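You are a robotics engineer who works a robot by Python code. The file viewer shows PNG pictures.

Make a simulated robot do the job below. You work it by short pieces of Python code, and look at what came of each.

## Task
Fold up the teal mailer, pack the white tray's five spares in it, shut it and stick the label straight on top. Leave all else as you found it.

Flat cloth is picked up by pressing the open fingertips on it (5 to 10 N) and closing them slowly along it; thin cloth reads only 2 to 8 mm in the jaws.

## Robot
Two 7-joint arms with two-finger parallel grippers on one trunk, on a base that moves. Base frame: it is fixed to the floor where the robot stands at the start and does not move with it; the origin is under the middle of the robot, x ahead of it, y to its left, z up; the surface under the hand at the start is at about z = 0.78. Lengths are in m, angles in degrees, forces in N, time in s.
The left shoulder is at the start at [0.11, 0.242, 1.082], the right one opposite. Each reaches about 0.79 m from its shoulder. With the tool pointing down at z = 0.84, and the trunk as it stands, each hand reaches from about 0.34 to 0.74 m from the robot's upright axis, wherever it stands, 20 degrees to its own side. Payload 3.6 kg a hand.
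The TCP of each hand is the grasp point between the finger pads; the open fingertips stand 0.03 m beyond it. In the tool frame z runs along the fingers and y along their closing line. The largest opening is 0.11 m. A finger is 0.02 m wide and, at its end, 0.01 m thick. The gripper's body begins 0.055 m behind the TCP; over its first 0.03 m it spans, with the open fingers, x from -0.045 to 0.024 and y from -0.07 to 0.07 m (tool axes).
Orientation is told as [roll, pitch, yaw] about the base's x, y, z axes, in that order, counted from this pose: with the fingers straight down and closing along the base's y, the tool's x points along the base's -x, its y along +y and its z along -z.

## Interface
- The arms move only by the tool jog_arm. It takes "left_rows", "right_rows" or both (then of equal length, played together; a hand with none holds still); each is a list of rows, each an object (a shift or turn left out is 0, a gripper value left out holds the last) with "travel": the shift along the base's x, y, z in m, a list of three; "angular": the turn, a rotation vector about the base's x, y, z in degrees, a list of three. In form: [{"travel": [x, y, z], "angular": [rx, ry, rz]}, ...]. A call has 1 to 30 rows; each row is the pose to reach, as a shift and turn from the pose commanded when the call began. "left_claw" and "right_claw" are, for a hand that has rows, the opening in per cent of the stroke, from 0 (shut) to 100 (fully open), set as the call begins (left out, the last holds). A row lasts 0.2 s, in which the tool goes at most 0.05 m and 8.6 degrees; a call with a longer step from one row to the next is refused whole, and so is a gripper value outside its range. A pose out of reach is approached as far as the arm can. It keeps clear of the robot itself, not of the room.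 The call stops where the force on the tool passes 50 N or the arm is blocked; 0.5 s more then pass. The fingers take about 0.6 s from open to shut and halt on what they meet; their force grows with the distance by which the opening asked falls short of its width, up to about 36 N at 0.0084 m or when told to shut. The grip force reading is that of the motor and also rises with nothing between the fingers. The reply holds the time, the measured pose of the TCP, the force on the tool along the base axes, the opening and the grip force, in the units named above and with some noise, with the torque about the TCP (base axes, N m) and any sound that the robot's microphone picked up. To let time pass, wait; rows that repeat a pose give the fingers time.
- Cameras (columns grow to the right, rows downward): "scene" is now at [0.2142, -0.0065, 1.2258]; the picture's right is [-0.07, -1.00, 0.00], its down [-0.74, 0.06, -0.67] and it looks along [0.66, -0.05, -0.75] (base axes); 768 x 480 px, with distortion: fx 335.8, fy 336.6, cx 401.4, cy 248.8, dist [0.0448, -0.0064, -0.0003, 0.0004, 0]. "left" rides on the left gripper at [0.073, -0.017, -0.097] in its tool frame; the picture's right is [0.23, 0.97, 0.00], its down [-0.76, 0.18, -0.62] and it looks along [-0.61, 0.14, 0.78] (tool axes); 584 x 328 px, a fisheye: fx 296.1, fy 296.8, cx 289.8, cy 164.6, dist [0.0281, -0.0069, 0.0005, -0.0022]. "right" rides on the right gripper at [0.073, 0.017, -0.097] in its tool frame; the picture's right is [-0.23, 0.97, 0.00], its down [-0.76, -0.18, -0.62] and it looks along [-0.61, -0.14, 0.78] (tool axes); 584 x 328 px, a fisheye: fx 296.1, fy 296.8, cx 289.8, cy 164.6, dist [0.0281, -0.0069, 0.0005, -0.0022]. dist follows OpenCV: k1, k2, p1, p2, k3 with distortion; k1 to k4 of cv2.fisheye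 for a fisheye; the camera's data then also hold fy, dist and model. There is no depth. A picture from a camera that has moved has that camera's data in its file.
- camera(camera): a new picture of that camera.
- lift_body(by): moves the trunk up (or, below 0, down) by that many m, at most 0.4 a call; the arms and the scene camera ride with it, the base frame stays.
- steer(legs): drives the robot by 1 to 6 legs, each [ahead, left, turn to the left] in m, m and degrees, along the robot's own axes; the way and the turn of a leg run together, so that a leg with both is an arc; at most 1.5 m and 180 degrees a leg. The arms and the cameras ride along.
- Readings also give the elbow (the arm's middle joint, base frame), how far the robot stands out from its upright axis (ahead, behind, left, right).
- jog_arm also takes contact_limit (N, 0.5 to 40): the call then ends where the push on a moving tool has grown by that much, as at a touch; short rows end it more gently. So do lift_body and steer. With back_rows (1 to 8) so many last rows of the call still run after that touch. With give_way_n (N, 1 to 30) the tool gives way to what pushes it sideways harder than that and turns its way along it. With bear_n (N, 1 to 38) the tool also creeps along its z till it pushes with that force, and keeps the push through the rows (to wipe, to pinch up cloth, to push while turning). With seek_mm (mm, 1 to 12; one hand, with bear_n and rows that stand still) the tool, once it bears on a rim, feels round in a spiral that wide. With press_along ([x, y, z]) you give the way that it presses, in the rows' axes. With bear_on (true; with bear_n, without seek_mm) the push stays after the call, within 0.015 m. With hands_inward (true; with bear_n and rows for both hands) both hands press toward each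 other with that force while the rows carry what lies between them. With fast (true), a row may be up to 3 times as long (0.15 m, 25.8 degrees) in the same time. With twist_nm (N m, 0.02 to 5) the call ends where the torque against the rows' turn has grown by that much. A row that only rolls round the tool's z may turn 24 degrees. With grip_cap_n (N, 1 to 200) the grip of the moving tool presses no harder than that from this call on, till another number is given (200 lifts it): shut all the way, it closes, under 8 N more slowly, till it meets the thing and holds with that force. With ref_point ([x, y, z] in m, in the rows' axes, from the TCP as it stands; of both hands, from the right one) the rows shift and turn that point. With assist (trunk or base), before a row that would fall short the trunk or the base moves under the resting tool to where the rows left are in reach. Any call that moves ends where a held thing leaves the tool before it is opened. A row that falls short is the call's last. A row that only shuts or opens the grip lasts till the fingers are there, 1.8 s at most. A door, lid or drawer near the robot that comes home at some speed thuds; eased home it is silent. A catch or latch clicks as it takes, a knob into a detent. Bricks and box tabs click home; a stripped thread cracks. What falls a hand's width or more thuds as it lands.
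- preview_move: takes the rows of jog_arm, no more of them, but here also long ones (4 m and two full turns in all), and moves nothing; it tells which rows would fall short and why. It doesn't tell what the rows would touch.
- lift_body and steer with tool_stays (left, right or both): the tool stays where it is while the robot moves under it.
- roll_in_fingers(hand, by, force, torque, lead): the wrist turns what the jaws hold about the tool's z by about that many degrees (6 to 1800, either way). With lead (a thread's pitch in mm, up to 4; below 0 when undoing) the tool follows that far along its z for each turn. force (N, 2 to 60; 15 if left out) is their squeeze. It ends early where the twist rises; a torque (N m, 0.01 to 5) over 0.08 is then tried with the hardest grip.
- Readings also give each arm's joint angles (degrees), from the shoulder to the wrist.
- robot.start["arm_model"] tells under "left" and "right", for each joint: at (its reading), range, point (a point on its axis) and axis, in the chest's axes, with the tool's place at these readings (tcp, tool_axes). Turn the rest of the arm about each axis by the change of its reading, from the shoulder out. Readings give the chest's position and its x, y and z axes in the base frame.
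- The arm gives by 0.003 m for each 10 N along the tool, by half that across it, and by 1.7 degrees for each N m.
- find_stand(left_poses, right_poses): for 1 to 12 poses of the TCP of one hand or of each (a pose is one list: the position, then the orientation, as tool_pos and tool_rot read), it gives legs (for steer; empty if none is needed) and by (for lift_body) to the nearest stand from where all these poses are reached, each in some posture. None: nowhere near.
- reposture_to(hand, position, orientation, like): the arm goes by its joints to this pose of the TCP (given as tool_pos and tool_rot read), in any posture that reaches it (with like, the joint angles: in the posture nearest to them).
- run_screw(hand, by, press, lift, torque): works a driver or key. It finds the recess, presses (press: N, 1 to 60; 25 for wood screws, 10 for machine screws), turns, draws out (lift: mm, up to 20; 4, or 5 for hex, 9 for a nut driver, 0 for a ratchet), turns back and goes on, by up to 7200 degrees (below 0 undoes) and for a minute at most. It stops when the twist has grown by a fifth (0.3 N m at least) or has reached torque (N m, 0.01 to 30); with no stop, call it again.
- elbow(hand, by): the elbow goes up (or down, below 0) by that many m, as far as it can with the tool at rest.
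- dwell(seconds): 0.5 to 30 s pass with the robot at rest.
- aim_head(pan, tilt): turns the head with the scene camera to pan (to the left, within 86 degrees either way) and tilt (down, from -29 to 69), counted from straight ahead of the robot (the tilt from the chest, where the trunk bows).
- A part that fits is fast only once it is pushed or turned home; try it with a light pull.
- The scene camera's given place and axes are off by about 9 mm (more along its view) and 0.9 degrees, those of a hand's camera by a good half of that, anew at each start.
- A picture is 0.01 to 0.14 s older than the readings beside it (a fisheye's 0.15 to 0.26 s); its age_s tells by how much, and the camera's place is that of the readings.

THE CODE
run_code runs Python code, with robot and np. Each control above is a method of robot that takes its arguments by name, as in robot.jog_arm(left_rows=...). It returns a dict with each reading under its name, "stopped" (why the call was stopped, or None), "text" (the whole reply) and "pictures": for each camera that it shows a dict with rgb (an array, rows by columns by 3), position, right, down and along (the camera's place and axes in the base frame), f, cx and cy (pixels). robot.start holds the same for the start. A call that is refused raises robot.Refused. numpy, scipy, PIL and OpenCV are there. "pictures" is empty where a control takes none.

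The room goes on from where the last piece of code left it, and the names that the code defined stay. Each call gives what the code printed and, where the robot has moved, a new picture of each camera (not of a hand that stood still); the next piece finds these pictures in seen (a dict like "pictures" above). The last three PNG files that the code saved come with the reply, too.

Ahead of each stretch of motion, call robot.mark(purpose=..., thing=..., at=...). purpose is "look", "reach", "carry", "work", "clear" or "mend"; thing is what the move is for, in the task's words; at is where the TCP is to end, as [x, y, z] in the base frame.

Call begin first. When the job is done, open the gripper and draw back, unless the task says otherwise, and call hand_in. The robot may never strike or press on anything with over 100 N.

Request:
begin()

```text
The code runs in /workdir/runs/start0.
time_s: 0.0
left_tool_pos: [0.504, 0.1557, 0.9152]
left_tool_rot: [0.1, 0.0, 0.1]
left_force: [-0.6, 0.3, 0.3]
left_moment: [0.03, 0.01, 0.0]
left_grip_width: 0.1099
left_grasp_force: 0.1
left_joint angles: [101.8, 38.2, -82.1, 107.1, 130.0, -119.0, 109.1]
left_elbow: [0.3722, 0.4115, 1.0729]
right_tool_pos: [0.4444, -0.21, 0.9521]
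right_tool_rot: [0.1, 0.0, 0.0]
right_force: [-0.2, -1.0, -0.1]
right_moment: [0.01, 0.0, 0.0]
right_grip_width: 0.11
right_grasp_force: 0.2
right_joint angles: [110.5, 52.2, -84.9, 122.4, -121.8, 118.7, -149.3]
right_elbow: [0.3215, -0.4738, 1.1048]
trunk travel left (down, up): [-0.2, 0.563]
robot x, y, heading: [-0.001, 0.0026, -0.0]
stands out: [0.559, 0.27, 0.477, 0.535]
chest position: [0.0925, 0.0004, 1.0873]
chest axes: [[0.9677, 0.0, -0.2519], [0.0, 1.0, 0.0], [0.2519, 0.0, 0.9677]]
head pan, tilt: [-4.2, 48.2]
at 0 s; pictures: scene, right, left
```

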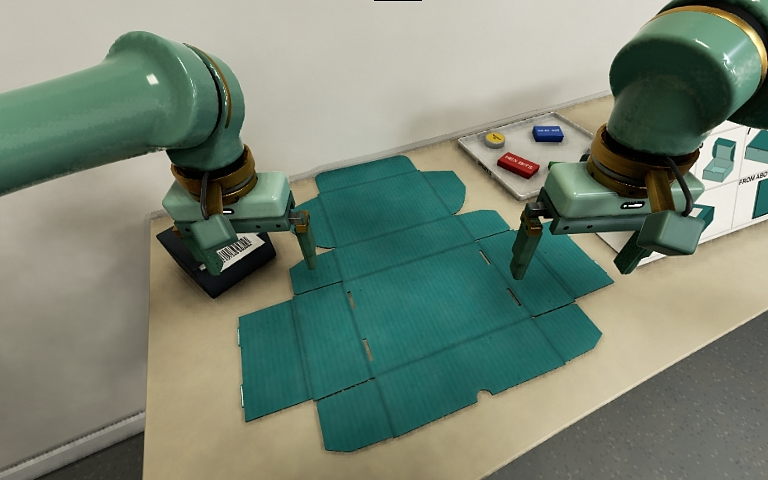

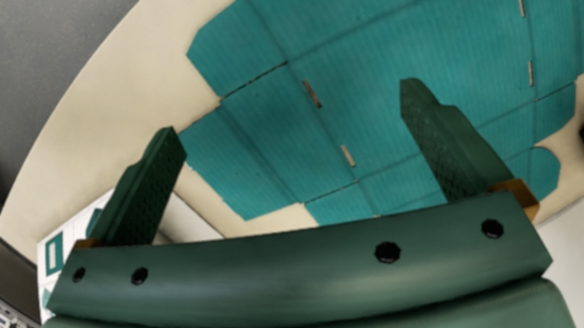

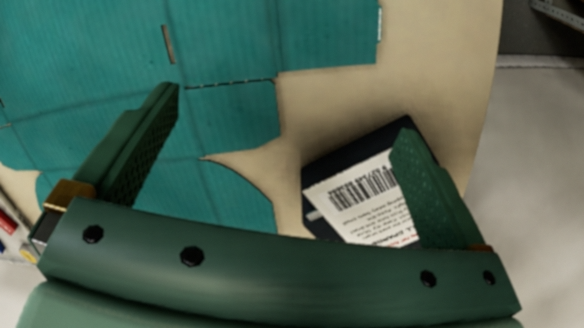

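```python
import numpy as np, cv2
from PIL import Image
print(robot.start.keys())
for k,v in robot.start['pictures'].items():
    print(k,{kk:(vv if kk!='rgb' else vv.shape) for kk,vv in v.items()})
print(robot.start['arm_model'])
print(robot.start['text'])
im=robot.start['pictures']['scene']['rgb']
Image.fromarray(im).resize((1920,1200),Image.LANCZOS).save('s0.png')
print([m for m in dir(robot) if not m.startswith('_')])
```

```text
dict_keys(['stopped', 'text', 'time_s', 'left_tool_pos', 'left_tool_rot', 'left_force', 'left_moment', 'left_grip_width', 'left_grasp_force', 'left_joint angles', 'left_elbow', 'right_tool_pos', 'right_tool_rot', 'right_force', 'right_moment', 'right_grip_width', 'right_grasp_force', 'right_joint angles', 'right_elbow', 'trunk travel left (down, up)', 'robot x, y, heading', 'stands out', 'chest position', 'chest axes', 'head pan, tilt', 'pictures', 'arm_model'])
scene {'position': array([ 0.2142, -0.0065,  1.2258]), 'right': array([-0.0737, -0.9973,  0.    ]), 'down': array([-0.7443,  0.055 , -0.6656]), 'along': array([ 0.6638, -0.0491, -0.7463]), 'f': 335.8, 'cx': 401.4, 'cy': 248.8, 'fy': 336.6, 'dist': array([ 0.0448, -0.0064, -0.0003,  0.0004,  0.    ]), 'model': 'radial', 'age_s': 0.049, 'rgb': (480, 768, 3)}
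right {'position': array([ 0.3725, -0.1941,  1.0479]), 'right': array([2.258e-01, 9.742e-01, 3.000e-04]), 'down': array([ 0.7619, -0.1768,  0.6231]), 'along': array([ 0.607 , -0.1405, -0.7821]), 'f': 296.1, 'cx': 289.8, 'cy': 164.6, 'fy': 296.8, 'dist': array([ 0.0281, -0.0069,  0.0005, -0.0022]), 'model': 'fisheye', 'age_s': 0.161, 'rgb': (328, 584, 3)}
left {'position': array([0.4326, 0.1387, 1.0111]), 'right': array([-2.284e-01,  9.735e-01,  1.000e-04]), 'down': array([0.7623, 0.1788, 0.622 ]), 'along': array([ 0.6055,  0.1421, -0.783 ]), 'f': 296.1, 'cx': 289.8, 'cy': 164.6, 'fy': 296.8, 'dist': array([ 0.0281, -0.0069,  0.0005, -0.0022]), 'model': 'fisheye', 'age_s': 0.245, 'rgb': (328, 584, 3)}
{'left': {'at': [101.76, 38.19, -82.14, 107.11, 130.04, -119.0, 109.15], 'range': [[-66.0, 170.0], [-23.0, 147.0], [-147.0, 147.0], [2.0, 144.0], [-164.0, 164.0], [-164.0, 164.0], [-172.0, 172.0]], 'point': [[0.0192, 0.1737, 0.0001], [0.0192, 0.2417, 0.0001], [0.0912, 0.2996, 0.0152], [0.2759, 0.4119, 0.0578], [0.3318, 0.3371, 0.083], [0.3944, 0.1558, 0.1222], [0.4083, 0.1558, 0.069]], 'axis': [[0.0, -1.0, 0.0], [-0.2044, 0.0, 0.9789], [-0.7694, -0.6183, -0.1606], [0.2853, -0.1075, -0.9524], [-0.3198, 0.9261, -0.2003], [-0.9179, 0.2832, 0.278], [-0.2519, -0.0001, 0.9678]], 'slides': [False, False, False, False, False, False, False], 'tcp': [0.4423, 0.1558, -0.0617], 'tool_axes': [[-0.9678, -0.0009, -0.2519], [-0.0009, 1.0, -0.0002], [0.2519, 0.0001, -0.9678]]}, 'right': {'at': [110.48, 52.22, -84.87, 122.4, -121.8, 118.68, -149.34], 'range': [[-66.0, 170.0], [-23.0, 147.0], [-147.0, 147.0], [2.0, 144.0], [-164.0, 164.0], [-164.0, 164.0], [-172.0, 172.0]], 'point': [[0.0192, -0.1736, 0.0001], [0.0192, -0.2417, 0.0001], [0.0729, -0.3156, 0.0202], [0.2188, -0.4705, 0.0776], [0.2706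, -0.3939, 0.1059], [0.3271, -0.21, 0.1428], [0.3409, -0.21, 0.0896]], 'axis': [[0.0, -1.0, 0.0], [0.3504, 0.0, -0.9366], [0.5738, -0.7903, 0.2147], [-0.4153, -0.0548, 0.9081], [0.2885, 0.9387, 0.1886], [-0.3012, 0.7449, -0.5953], [0.252, 0.0001, -0.9677]], 'slides': [False, False, False, False, False, False, False], 'tcp': [0.375, -0.21, -0.041], 'tool_axes': [[-0.9677, 0.0001, -0.252], [0.0001, 1.0, 0.0001], [0.252, 0.0001, -0.9677]]}}
time_s: 0.0
left_tool_pos: [0.504, 0.1557, 0.9152]
left_tool_rot: [0.1, 0.0, 0.1]
left_force: [-0.6, 0.3, 0.3]
left_moment: [0.03, 0.01, 0.0]
left_grip_width: 0.1099
left_grasp_force: 0.1
left_joint angles: [101.8, 38.2, -82.1, 107.1, 130.0, -119.0, 109.1]
left_elbow: [0.3722, 0.4115, 1.0729]
right_tool_pos: [0.4444, -0.21, 0.9521]
right_tool_rot: [0.1, 0.0, 0.0]
right_force: [-0.2, -1.0, -0.1]
right_moment: [0.01, 0.0, 0.0]
right_grip_width: 0.11
right_grasp_force: 0.2
right_joint angles: [110.5, 52.2, -84.9, 122.4, -121.8, 118.7, -149.3]
right_elbow: [0.3215, -0.4738, 1.1048]
trunk travel left (down, up): [-0.2, 0.563]
robot x, y, heading: [-0.001, 0.0026, -0.0]
stands out: [0.559, 0.27, 0.477, 0.535]
chest position: [0.0925, 0.0004, 1.0873]
chest axes: [[0.9677, 0.0, -0.2519], [0.0, 1.0, 0.0], [0.2519, 0.0, 0.9677]]
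head pan, tilt: [-4.2, 48.2]
['Refused', 'start']
at 0 s; pictures: s0.png
```

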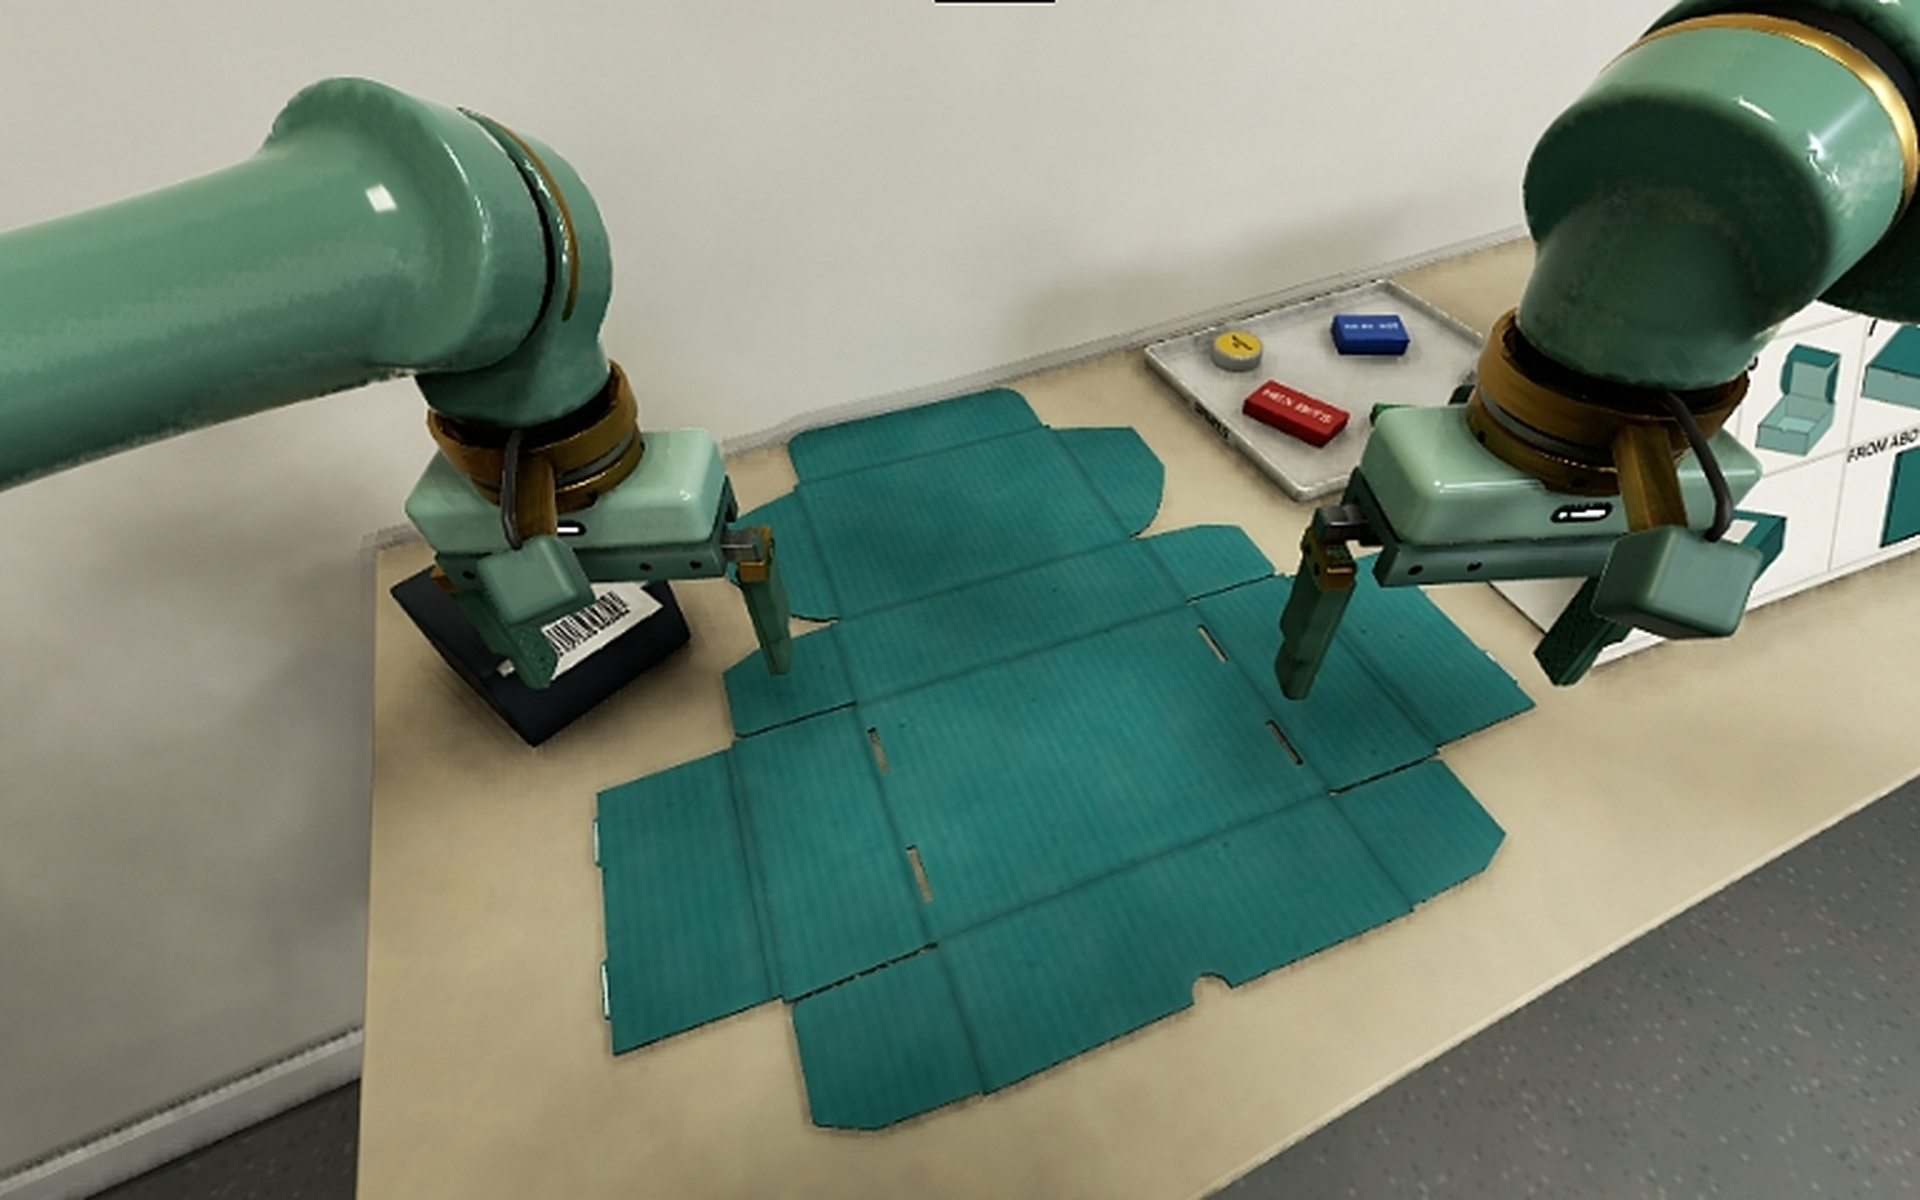

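```python
from scipy.spatial.transform import Rotation as Rot
def Kmat(p): return np.array([[p['f'],0,p['cx']],[0,p['fy'],p['cy']],[0,0,1.]])
def Rc(p): return np.array([p['right'],p['down'],p['along']])
def proj(p,P):
    P=np.asarray(P,float).reshape(-1,3)
    c=(P-p['position'])@Rc(p).T
    if p['model']=='fisheye':
        r=np.hypot(c[:,0],c[:,1]); th=np.arctan2(r,c[:,2]); k=p['dist']
        td=th*(1+k[0]*th**2+k[1]*th**4+k[2]*th**6+k[3]*th**8)
        s=td/np.maximum(r,1e-9)
        uv=np.c_[p['f']*c[:,0]*s+p['cx'],p['fy']*c[:,1]*s+p['cy']]
        uv[th>1.45]=-1e4
        return uv
    z=np.maximum(c[:,2],1e-6); x=c[:,0]/z;y=c[:,1]/z;r2=x*x+y*y;k=p['dist']
    rad=1+k[0]*r2+k[1]*r2**2+k[4]*r2**3
    xd=x*rad+2*k[2]*x*y+k[3]*(r2+2*x*x); yd=y*rad+k[2]*(r2+2*y*y)+2*k[3]*x*y
    uv=np.c_[p['f']*xd+p['cx'],p['fy']*yd+p['cy']]
    uv[(c[:,2]<0.01)|(r2>4)]=-1e4
    return uv
def ray(p,uv):
    uv=np.asarray(uv,float).reshape(-1,1,2)
    if p['model']=='fisheye': n=cv2.fisheye.undistortPoints(uv,Kmat(p),np.array(p['dist'],float))
    else: n=cv2.undistortPoints(uv,Kmat(p),np.array(p['dist'],float))
    n=n.reshape(-1,2); d=np.c_[n,np.ones(len(n))]@Rc(p)
    return d/np.linalg.norm(d,axis=1)[:,None]
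def onz(p,uv,z):
    d=ray(p,uv); t=(z-p['position'][2])/d[:,2]
    return p['position']+d*t[:,None]
def topview(p,z,x0,x1,y0,y1,res=0.001,grid=0.05,T=None):
    xs=np.arange(x1,x0,-res); ys=np.arange(y1,y0,-res)
    X,Y=np.meshgrid(xs,ys,indexing='ij')
    P=np.c_[X.ravel(),Y.ravel(),np.full(X.size,z)]
    if T is not None: P=T(P)
    uv=proj(p,P).astype(np.float32)
    im=cv2.remap(p['rgb'],uv[:,0].reshape(X.shape),uv[:,1].reshape(X.shape),cv2.INTER_CUBIC)
    im=np.ascontiguousarray(im)
    if grid:
        for x in np.arange(np.ceil(x0/grid)*grid,x1,grid):
            r=int(round((x1-x)/res)); cv2.line(im,(0,r),(12,r),(255,0,0),1); cv2.putText(im,'%.2f'%x,(14,r+4),0,0.4,(255,0,0),1)
            for y in np.arange(np.ceil(y0/grid)*grid,y1,grid):
                c=int(round((y1-y)/res)); cv2.drawMarker(im,(c,r),(255,0,0),cv2.MARKER_CROSS,5,1)
        for y in np.arange(np.ceil(y0/grid)*grid,y1,grid):
            c=int(round((y1-y)/res)); cv2.putText(im,'%.2f'%y,(c-16,12),0,0.4,(255,0,0),1)
    return im
def save(im,name,s=1):
    I=Image.fromarray(im)
    if s!=1: I=I.resize((int(I.width*s),int(I.height*s)),Image.LANCZOS)
    I.save(name)
P0=robot.start['pictures']
save(topview(P0['scene'],0.78,0.15,1.05,-0.8,0.45,0.0008),'top0.png')
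save(topview(P0['right'],0.78,0.2,0.8,-0.7,0.3,0.0008),'top0r.png')
save(topview(P0['left'],0.78,0.35,0.85,-0.2,0.45,0.0008),'top0l.png')
```

```text
at 0 s; pictures: top0.png, top0r.png, top0l.png
```

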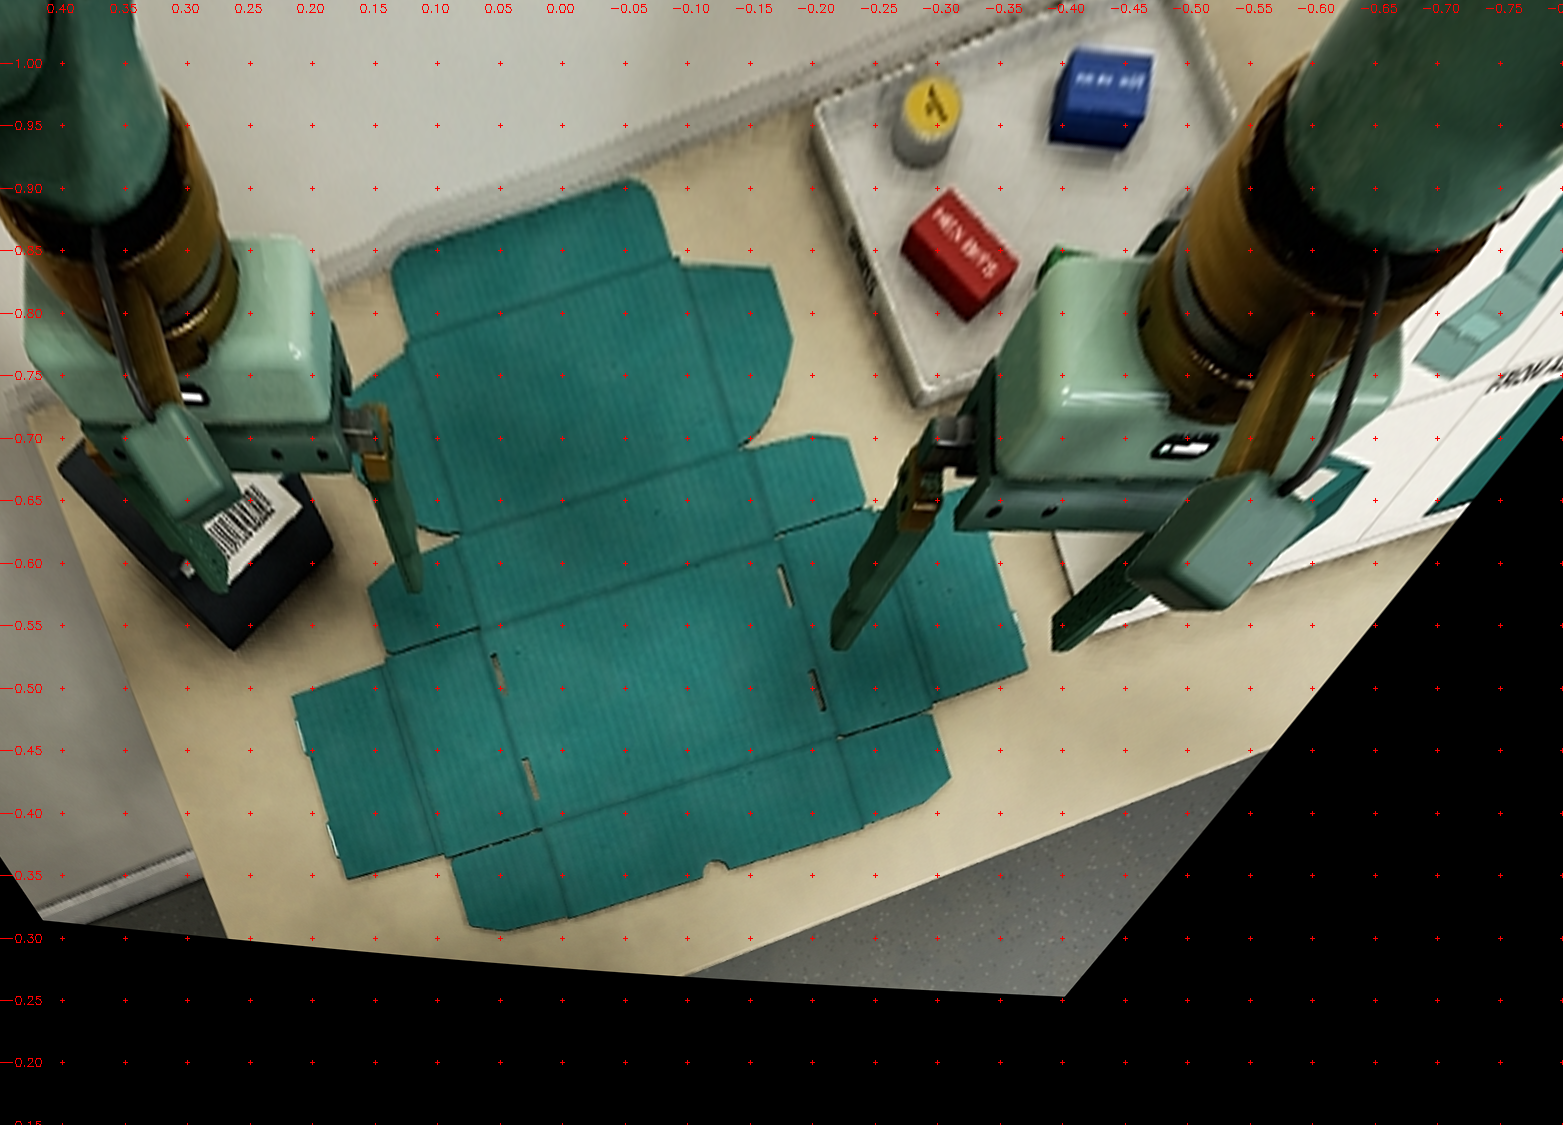

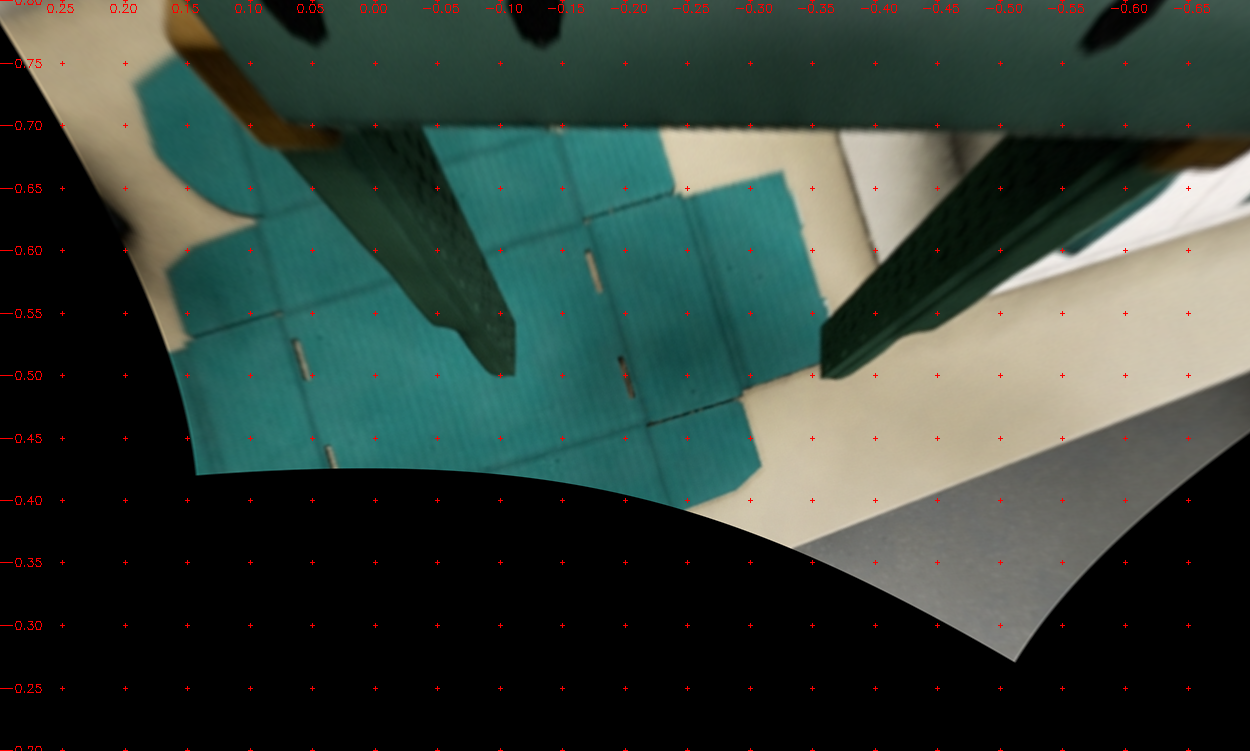

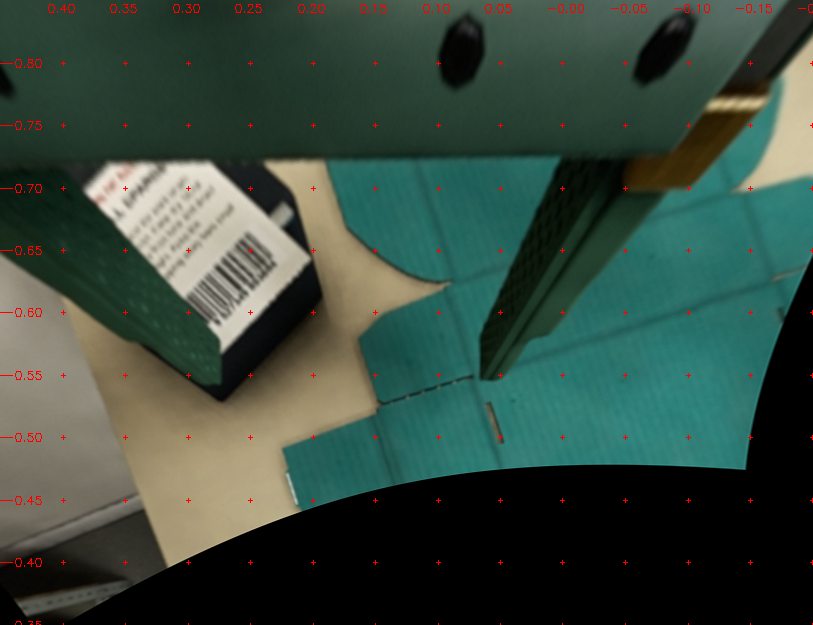

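```python
robot.mark(purpose='look',thing='folding instructions and white tray',at=[0.4444,-0.21,0.9521])
r=robot.aim_head(pan=-48,tilt=35)
print(r['text'])
PH1=r['pictures']
print(PH1.keys())
p=PH1['scene'] if 'scene' in PH1 else robot.camera(camera='scene')['pictures']['scene']
PH1={'scene':p}
save(p['rgb'],'s1.png',2.5)
save(topview(p,0.78,0.4,1.3,-1.3,-0.2,0.0008),'top1.png')
```

```text
time_s: 1.5
left_tool_pos: [0.5042, 0.1558, 0.9149]
left_tool_rot: [0.1, 0.1, 0.0]
left_force: [0.5, 0.5, 0.4]
left_moment: [0.01, 0.02, -0.05]
left_grip_width: 0.1099
left_grasp_force: 0.1
left_joint angles: [101.7, 38.2, -82.2, 107.1, 130.0, -119.0, 109.1]
left_elbow: [0.3722, 0.4115, 1.0729]
right_tool_pos: [0.4447, -0.2099, 0.952]
right_tool_rot: [0.1, 0.1, 0.0]
right_force: [-0.8, 0.3, -0.2]
right_moment: [0.04, 0.01, 0.01]
right_grip_width: 0.11
right_grasp_force: 0.0
right_joint angles: [110.5, 52.2, -84.9, 122.3, -121.8, 118.7, -149.4]
right_elbow: [0.3215, -0.4738, 1.1048]
trunk travel left (down, up): [-0.2, 0.563]
robot x, y, heading: [-0.001, 0.0026, -0.0]
stands out: [0.56, 0.27, 0.477, 0.535]
chest position: [0.0925, 0.0004, 1.0873]
chest axes: [[0.9677, 0.0, -0.2519], [0.0, 1.0, 0.0], [0.2519, 0.0, 0.9677]]
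head pan, tilt: [-48.1, 35.0]
dict_keys([])
at 2 s; pictures: scene, s1.png, top1.png
```

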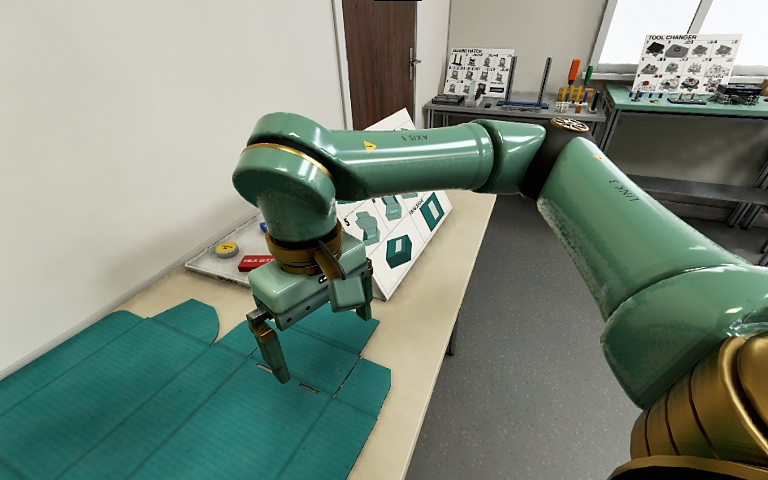

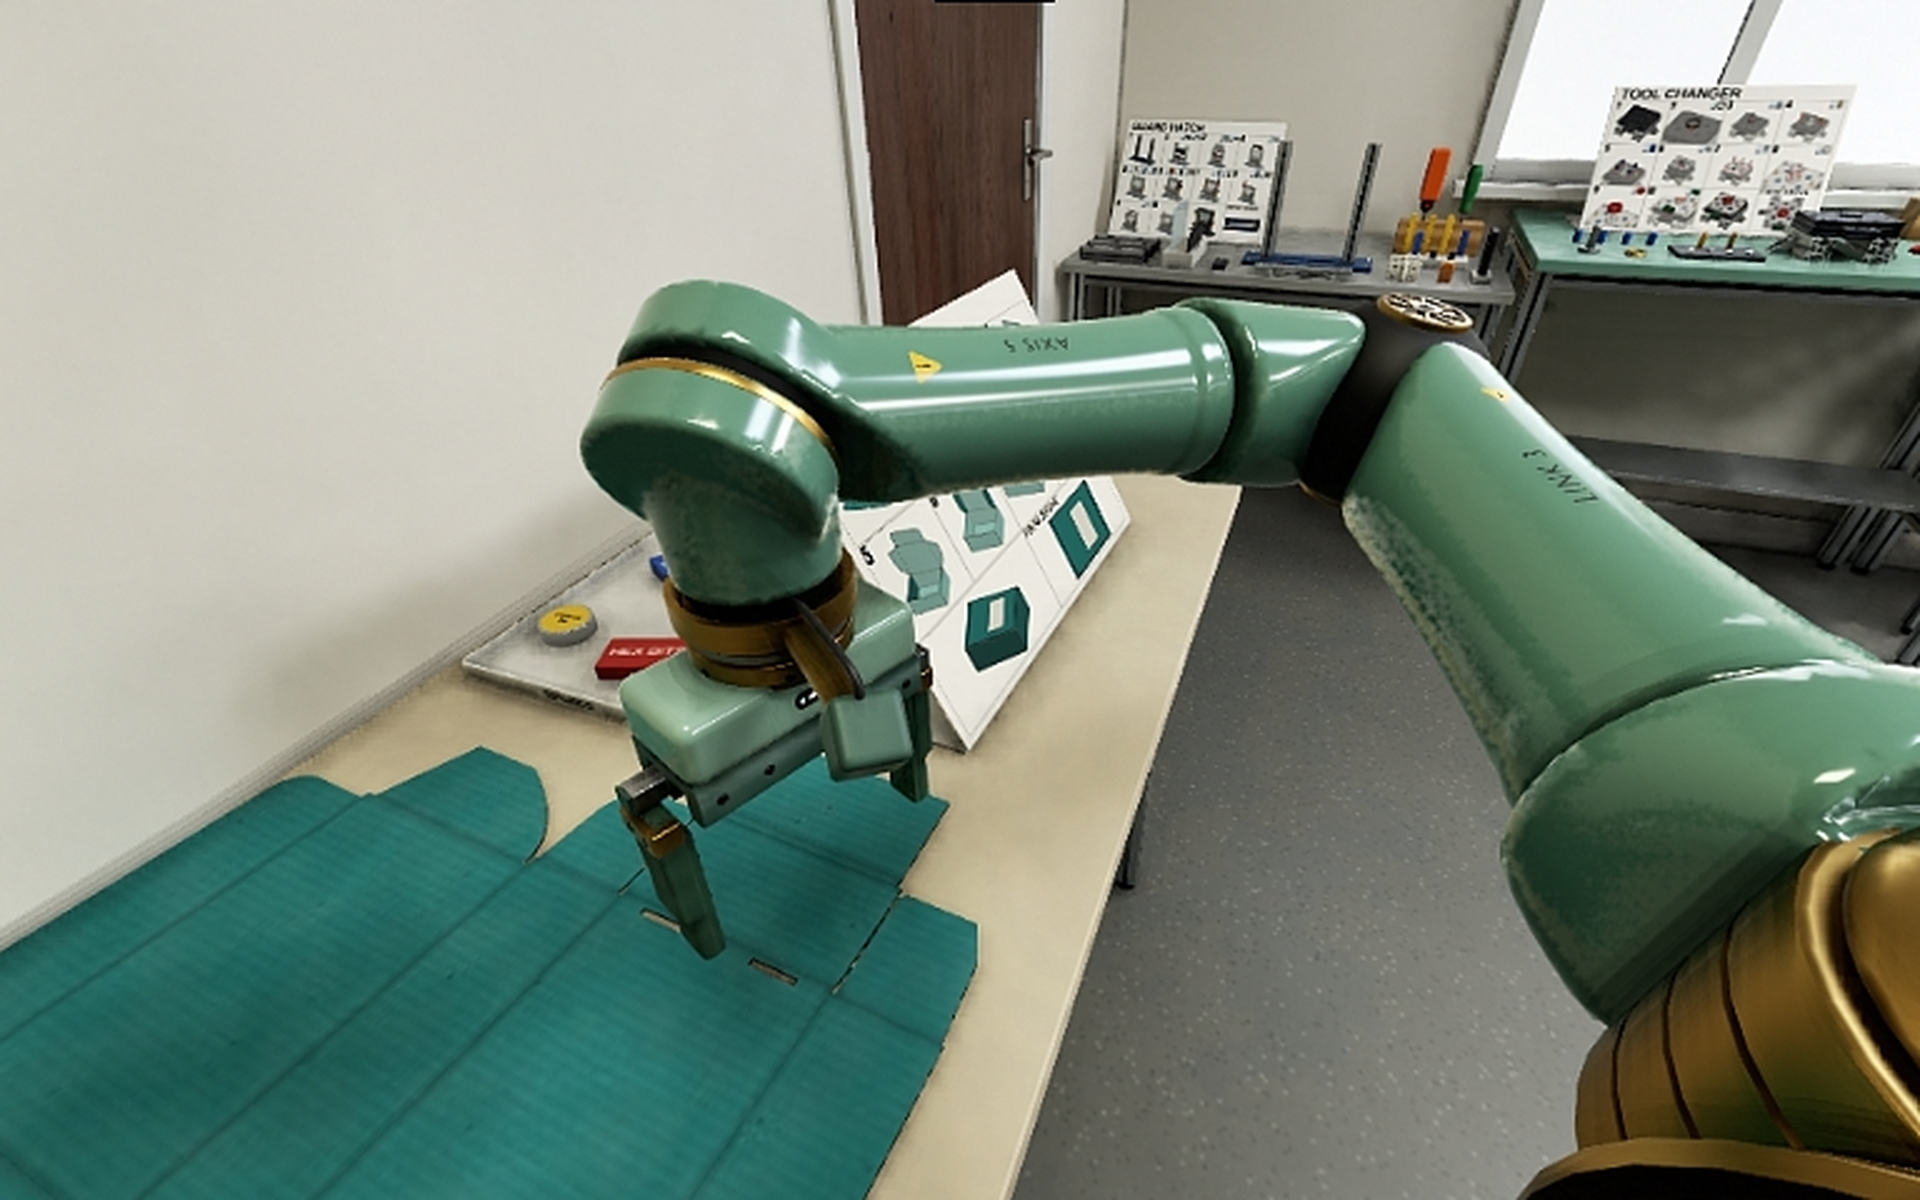

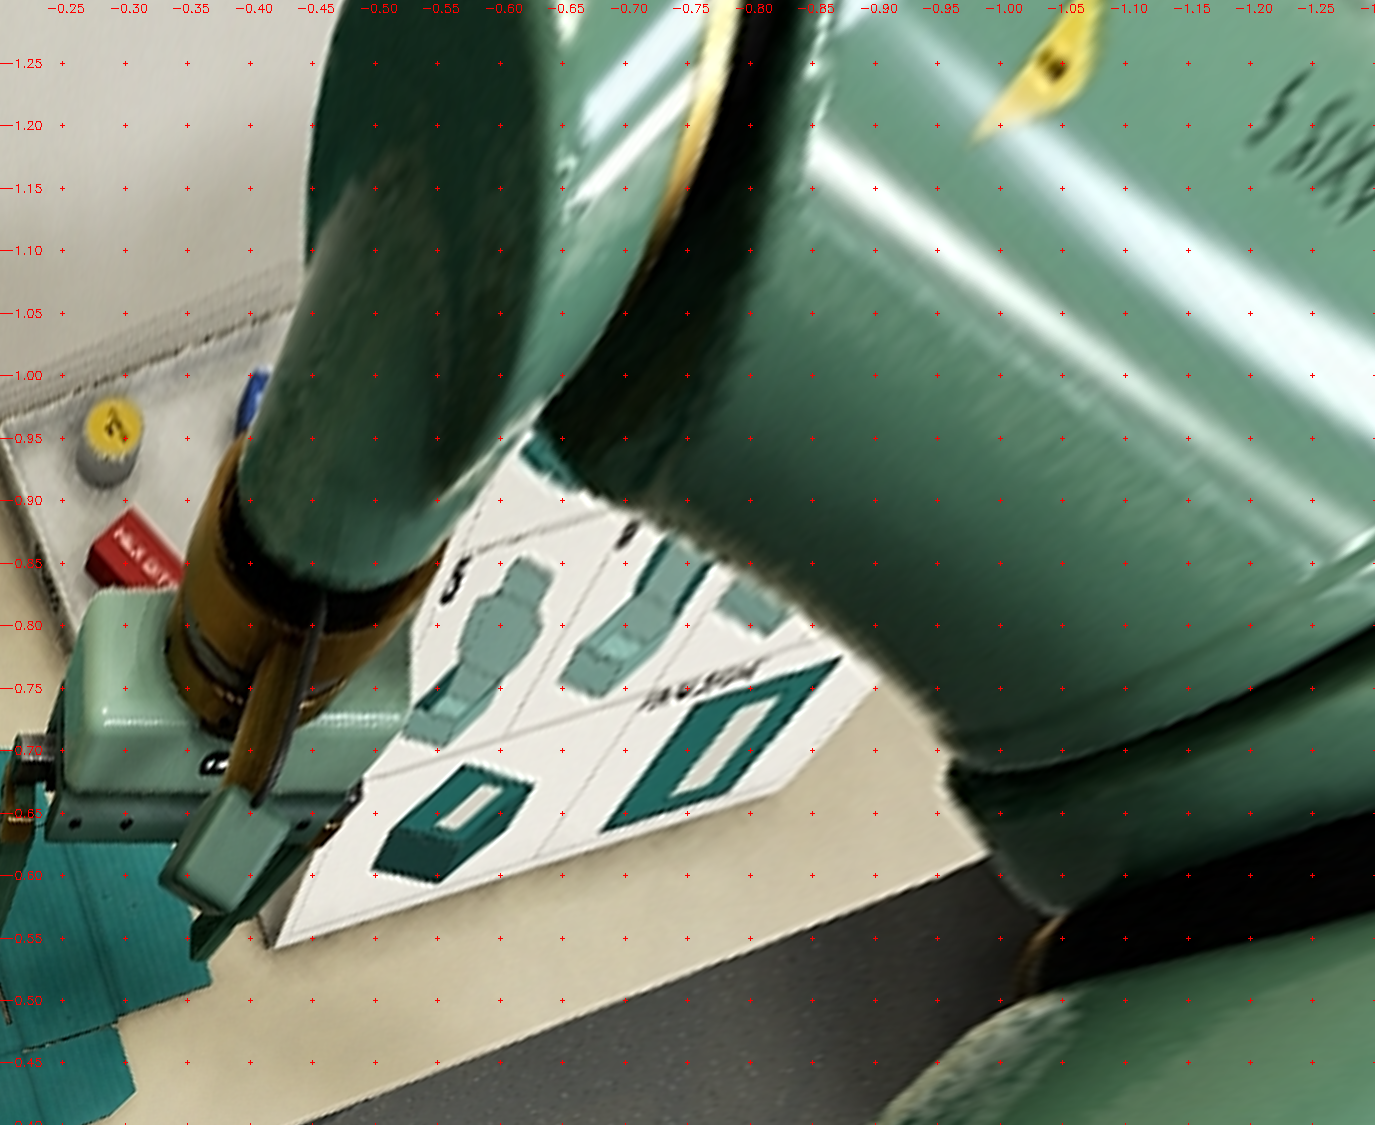

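```python
def crop(p,u0,v0,u1,v1,s,name=None,grid=10,gain=1.0):
    im=p['rgb'][v0:v1,u0:u1]
    im=cv2.resize(im,None,fx=s,fy=s,interpolation=cv2.INTER_CUBIC)
    if gain!=1: im=(255*(im/255.)**(1/gain)).astype(np.uint8)
    im=np.ascontiguousarray(im)
    if grid:
        for u in range((u0//grid+1)*grid,u1,grid):
            x=int((u-u0+0.5)*s); cv2.line(im,(x,0),(x,8),(255,0,0),1)
            if u%(2*grid)==0: cv2.putText(im,str(u),(x-12,20),0,0.4,(255,0,0),1)
        for v in range((v0//grid+1)*grid,v1,grid):
            y=int((v-v0+0.5)*s); cv2.line(im,(0,y),(8,y),(255,0,0),1)
            if v%(2*grid)==0: cv2.putText(im,str(v),(10,y+4),0,0.4,(255,0,0),1)
    if name: Image.fromarray(im).save(name)
    return im
crop(P0['scene'],225,230,425,465,6,'c1.png',gain=1.3)
crop(P0['scene'],420,190,630,430,6,'c2.png',gain=1.3)
crop(P0['scene'],280,140,500,260,7,'c3.png',gain=1.3)
None
```

```text
at 2 s; pictures: c1.png, c2.png, c3.png
```

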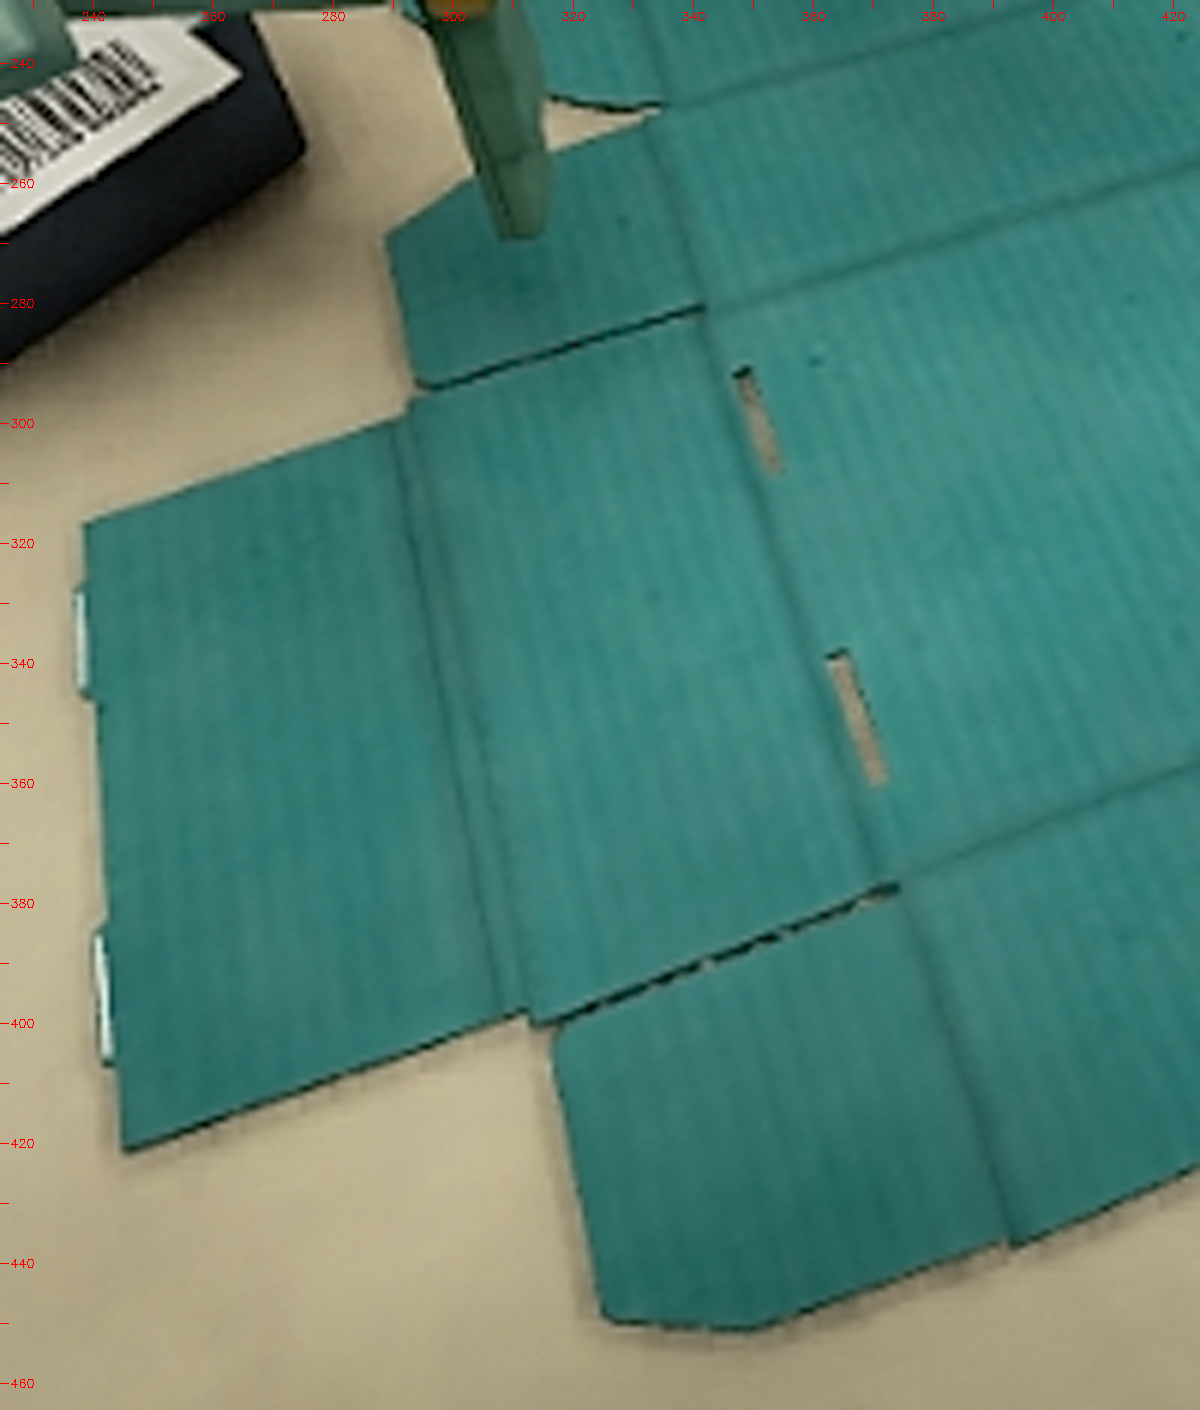

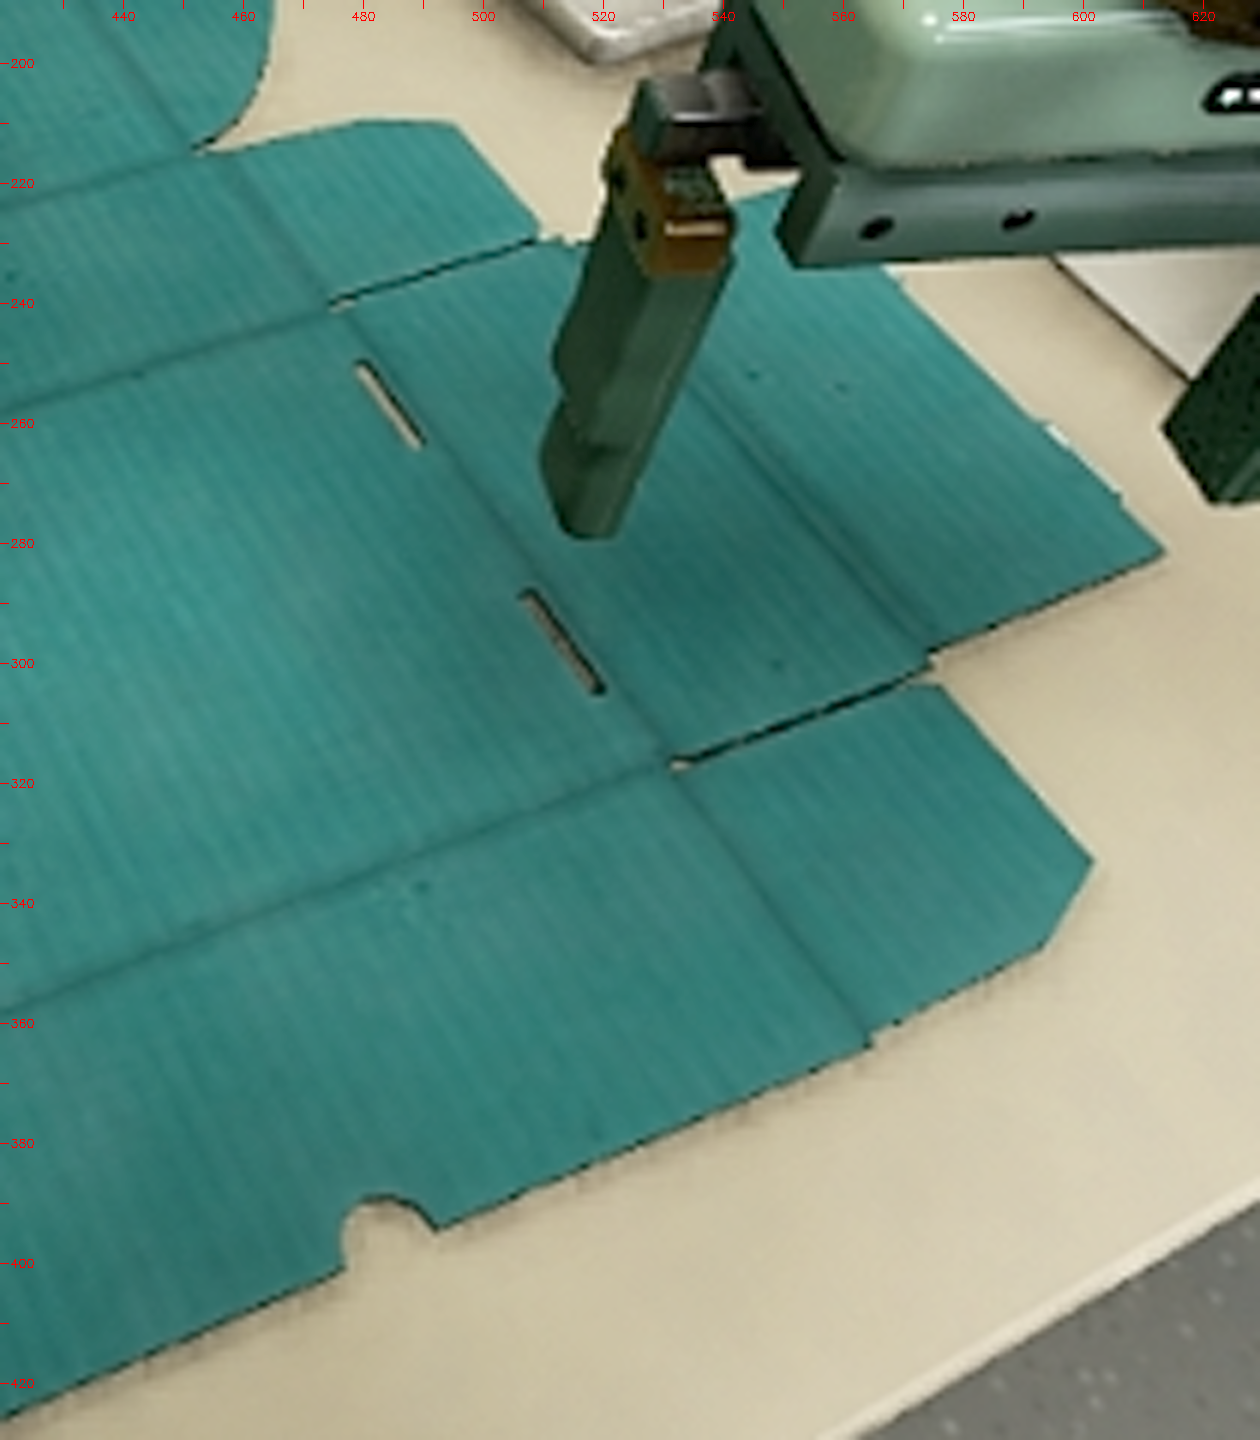

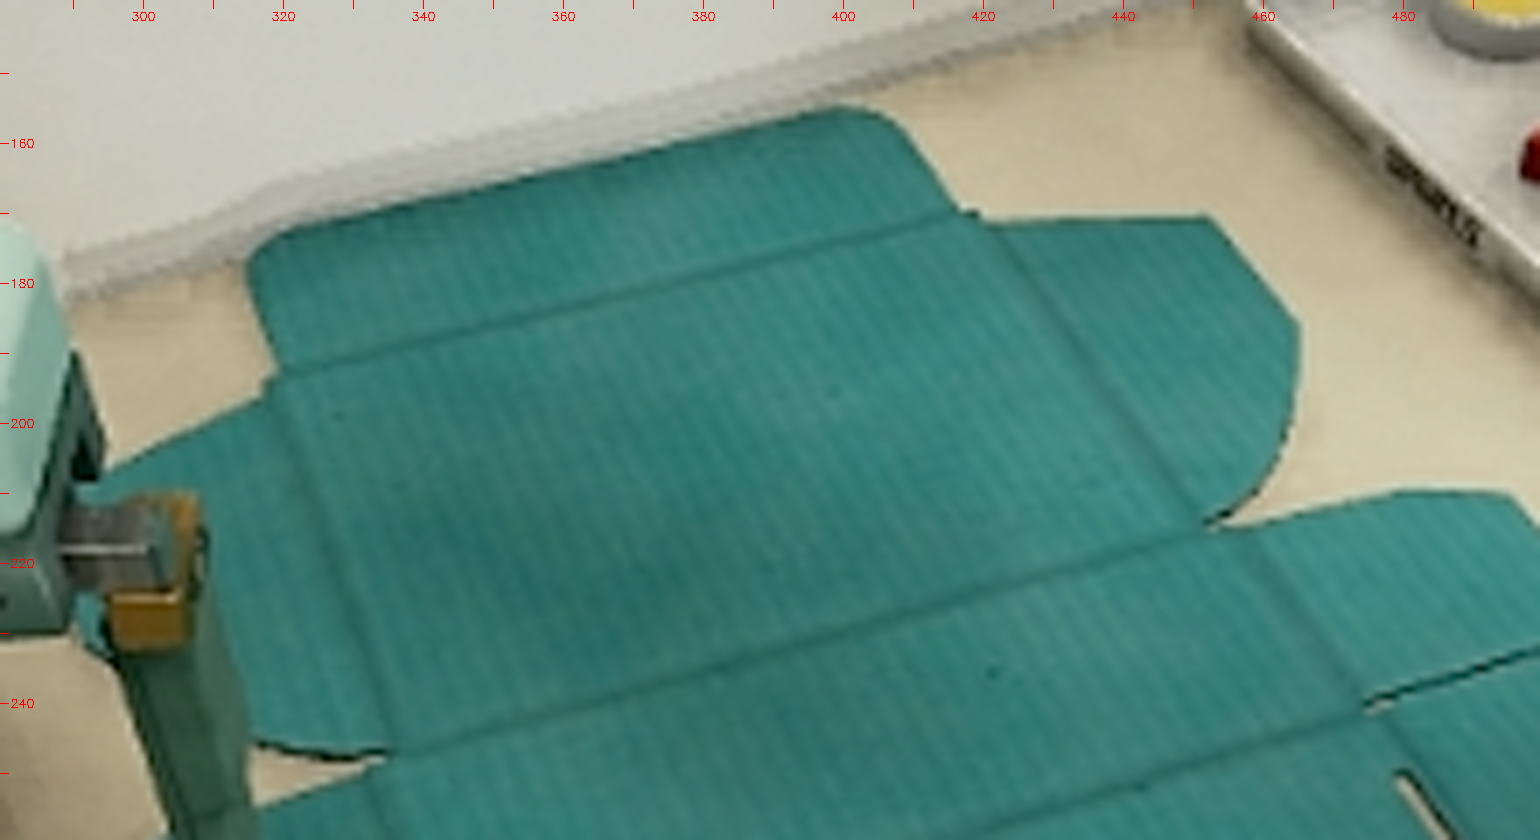

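```python
def c2p(u0,v0,s,pts): return np.array(pts,float)/s-0.5+np.array([u0,v0])
pts={}
def add(names,arr):
    for n,a in zip(names.split(),arr): pts[n]=a
add('LiF LiN Lc2N LoN LoF bNL bFL fL eFL1 eFL2 eFL3 eBL1 eBL2 kL sL1a sL1b sL2a sL2b tL1a tL1b tL2a tL2b',c2p(225,230,6,[(83,523),(124,1151),(505,1016),(531,1025),(408,400),(880,886),(703,315),(1012,1247),(551,1040),(605,1320),(755,1331),(415,385),(385,237),(645,118),(741,370),(775,473),(836,652),(878,786),(74,588),(80,700),(93,935),(102,1067)]))
add('RiN RoN bNR bFR fR eFR1 eFR2 eFR3 eBR1 eBR2 eBR3 kR n1 n2 sR1a sR1b sR2a sR2b',c2p(420,190,6,[(1165,550),(935,665),(682,760),(345,310),(872,1045),(940,686),(1094,860),(1042,948),(542,232),(455,125),(365,119),(225,152),(345,1268),(438,1229),(360,361),(420,447),(526,591),(600,693)]))
add('lidFL lidFR tkL tkR wR1 wR2 wR0 lidNR lidNL wRh',c2p(280,140,7,[(263,383),(978,210),(278,378),(958,212),(1210,216),(1300,324),(1200,527),(1200,527),(388,755),(985,225)]))
W={n:onz(P0['scene'],a,0.78)[0] for n,a in pts.items()}
c=np.mean([W[k] for k in ['bNL','bFL','bNR','bFR']],0)
d=(W['bNL']-W['bNR'])+(W['bFL']-W['bFR']); yaw=np.arctan2(-d[0],d[1])
print(c,np.degrees(yaw))
R0=Rot.from_euler('z',yaw).as_matrix()
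for n in W: print(n,np.round((W[n]-c)@R0*1000,1)[:2])
save(topview(P0['scene'],0.0,-0.2,0.45,-0.35,0.35,0.0005,T=lambda P:P@R0.T+c),'topb.png')
```

```text
[ 0.50344664 -0.07724158  0.78      ] 16.93697883980564
LiF [ 76.2 284.5]
LiN [-76.6 284.4]
Lc2N [-79.2 209.1]
LoN [-83.  204.3]
LoF [ 83.6 204.2]
bNL [-82.3 127.5]
bFL [ 82.3 125.5]
fL [-158.3  124.5]
eFL1 [-87.5 201. ]
eFL2 [-141.3  201.3]
eFL3 [-153.6  175.1]
eBL1 [ 87.7 201.7]
eBL2 [140.8 201.5]
kL [158.3 123.5]
sL1a [ 61.1 120.6]
sL1b [ 27.3 120.7]
sL2a [-25.7 120.5]
sL2b [-60.6 121.1]
tL1a [ 58.3 287.5]
tL1b [ 27.4 287.7]
tL2a [-29.9 287.9]
tL2b [-58.5 287.6]
RiN [ -74.  -285.6]
RoN [ -82.  -204.1]
bNR [ -82.5 -127. ]
bFR [  82.5 -126. ]
fR [-158.  -122.3]
eFR1 [ -87.6 -201. ]
eFR2 [-139.4 -201.5]
eFR3 [-152.8 -174.1]
eBR1 [  89.5 -199.5]
eBR2 [ 142.3 -200.9]
eBR3 [ 155.6 -175. ]
kR [ 158.1 -124.8]
n1 [-158.2   12. ]
n2 [-158.3  -10.3]
sR1a [  62.8 -119.8]
sR1b [  28.2 -119.2]
sR2a [ -25.  -119.5]
sR2b [ -58.8 -119.4]
lidFL [318.6 116.7]
lidFR [ 322.1 -114.8]
tkL [319.3 112.1]
tkR [ 323.4 -108.4]
wR1 [ 292.1 -182.5]
wR2 [ 232.7 -182.9]
wR0 [ 162.5 -113.8]
lidNR [ 162.5 -113.8]
lidNL [160.7 117.7]
wRh [ 313.9 -113.7]
at 2 s; pictures: topb.png
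```

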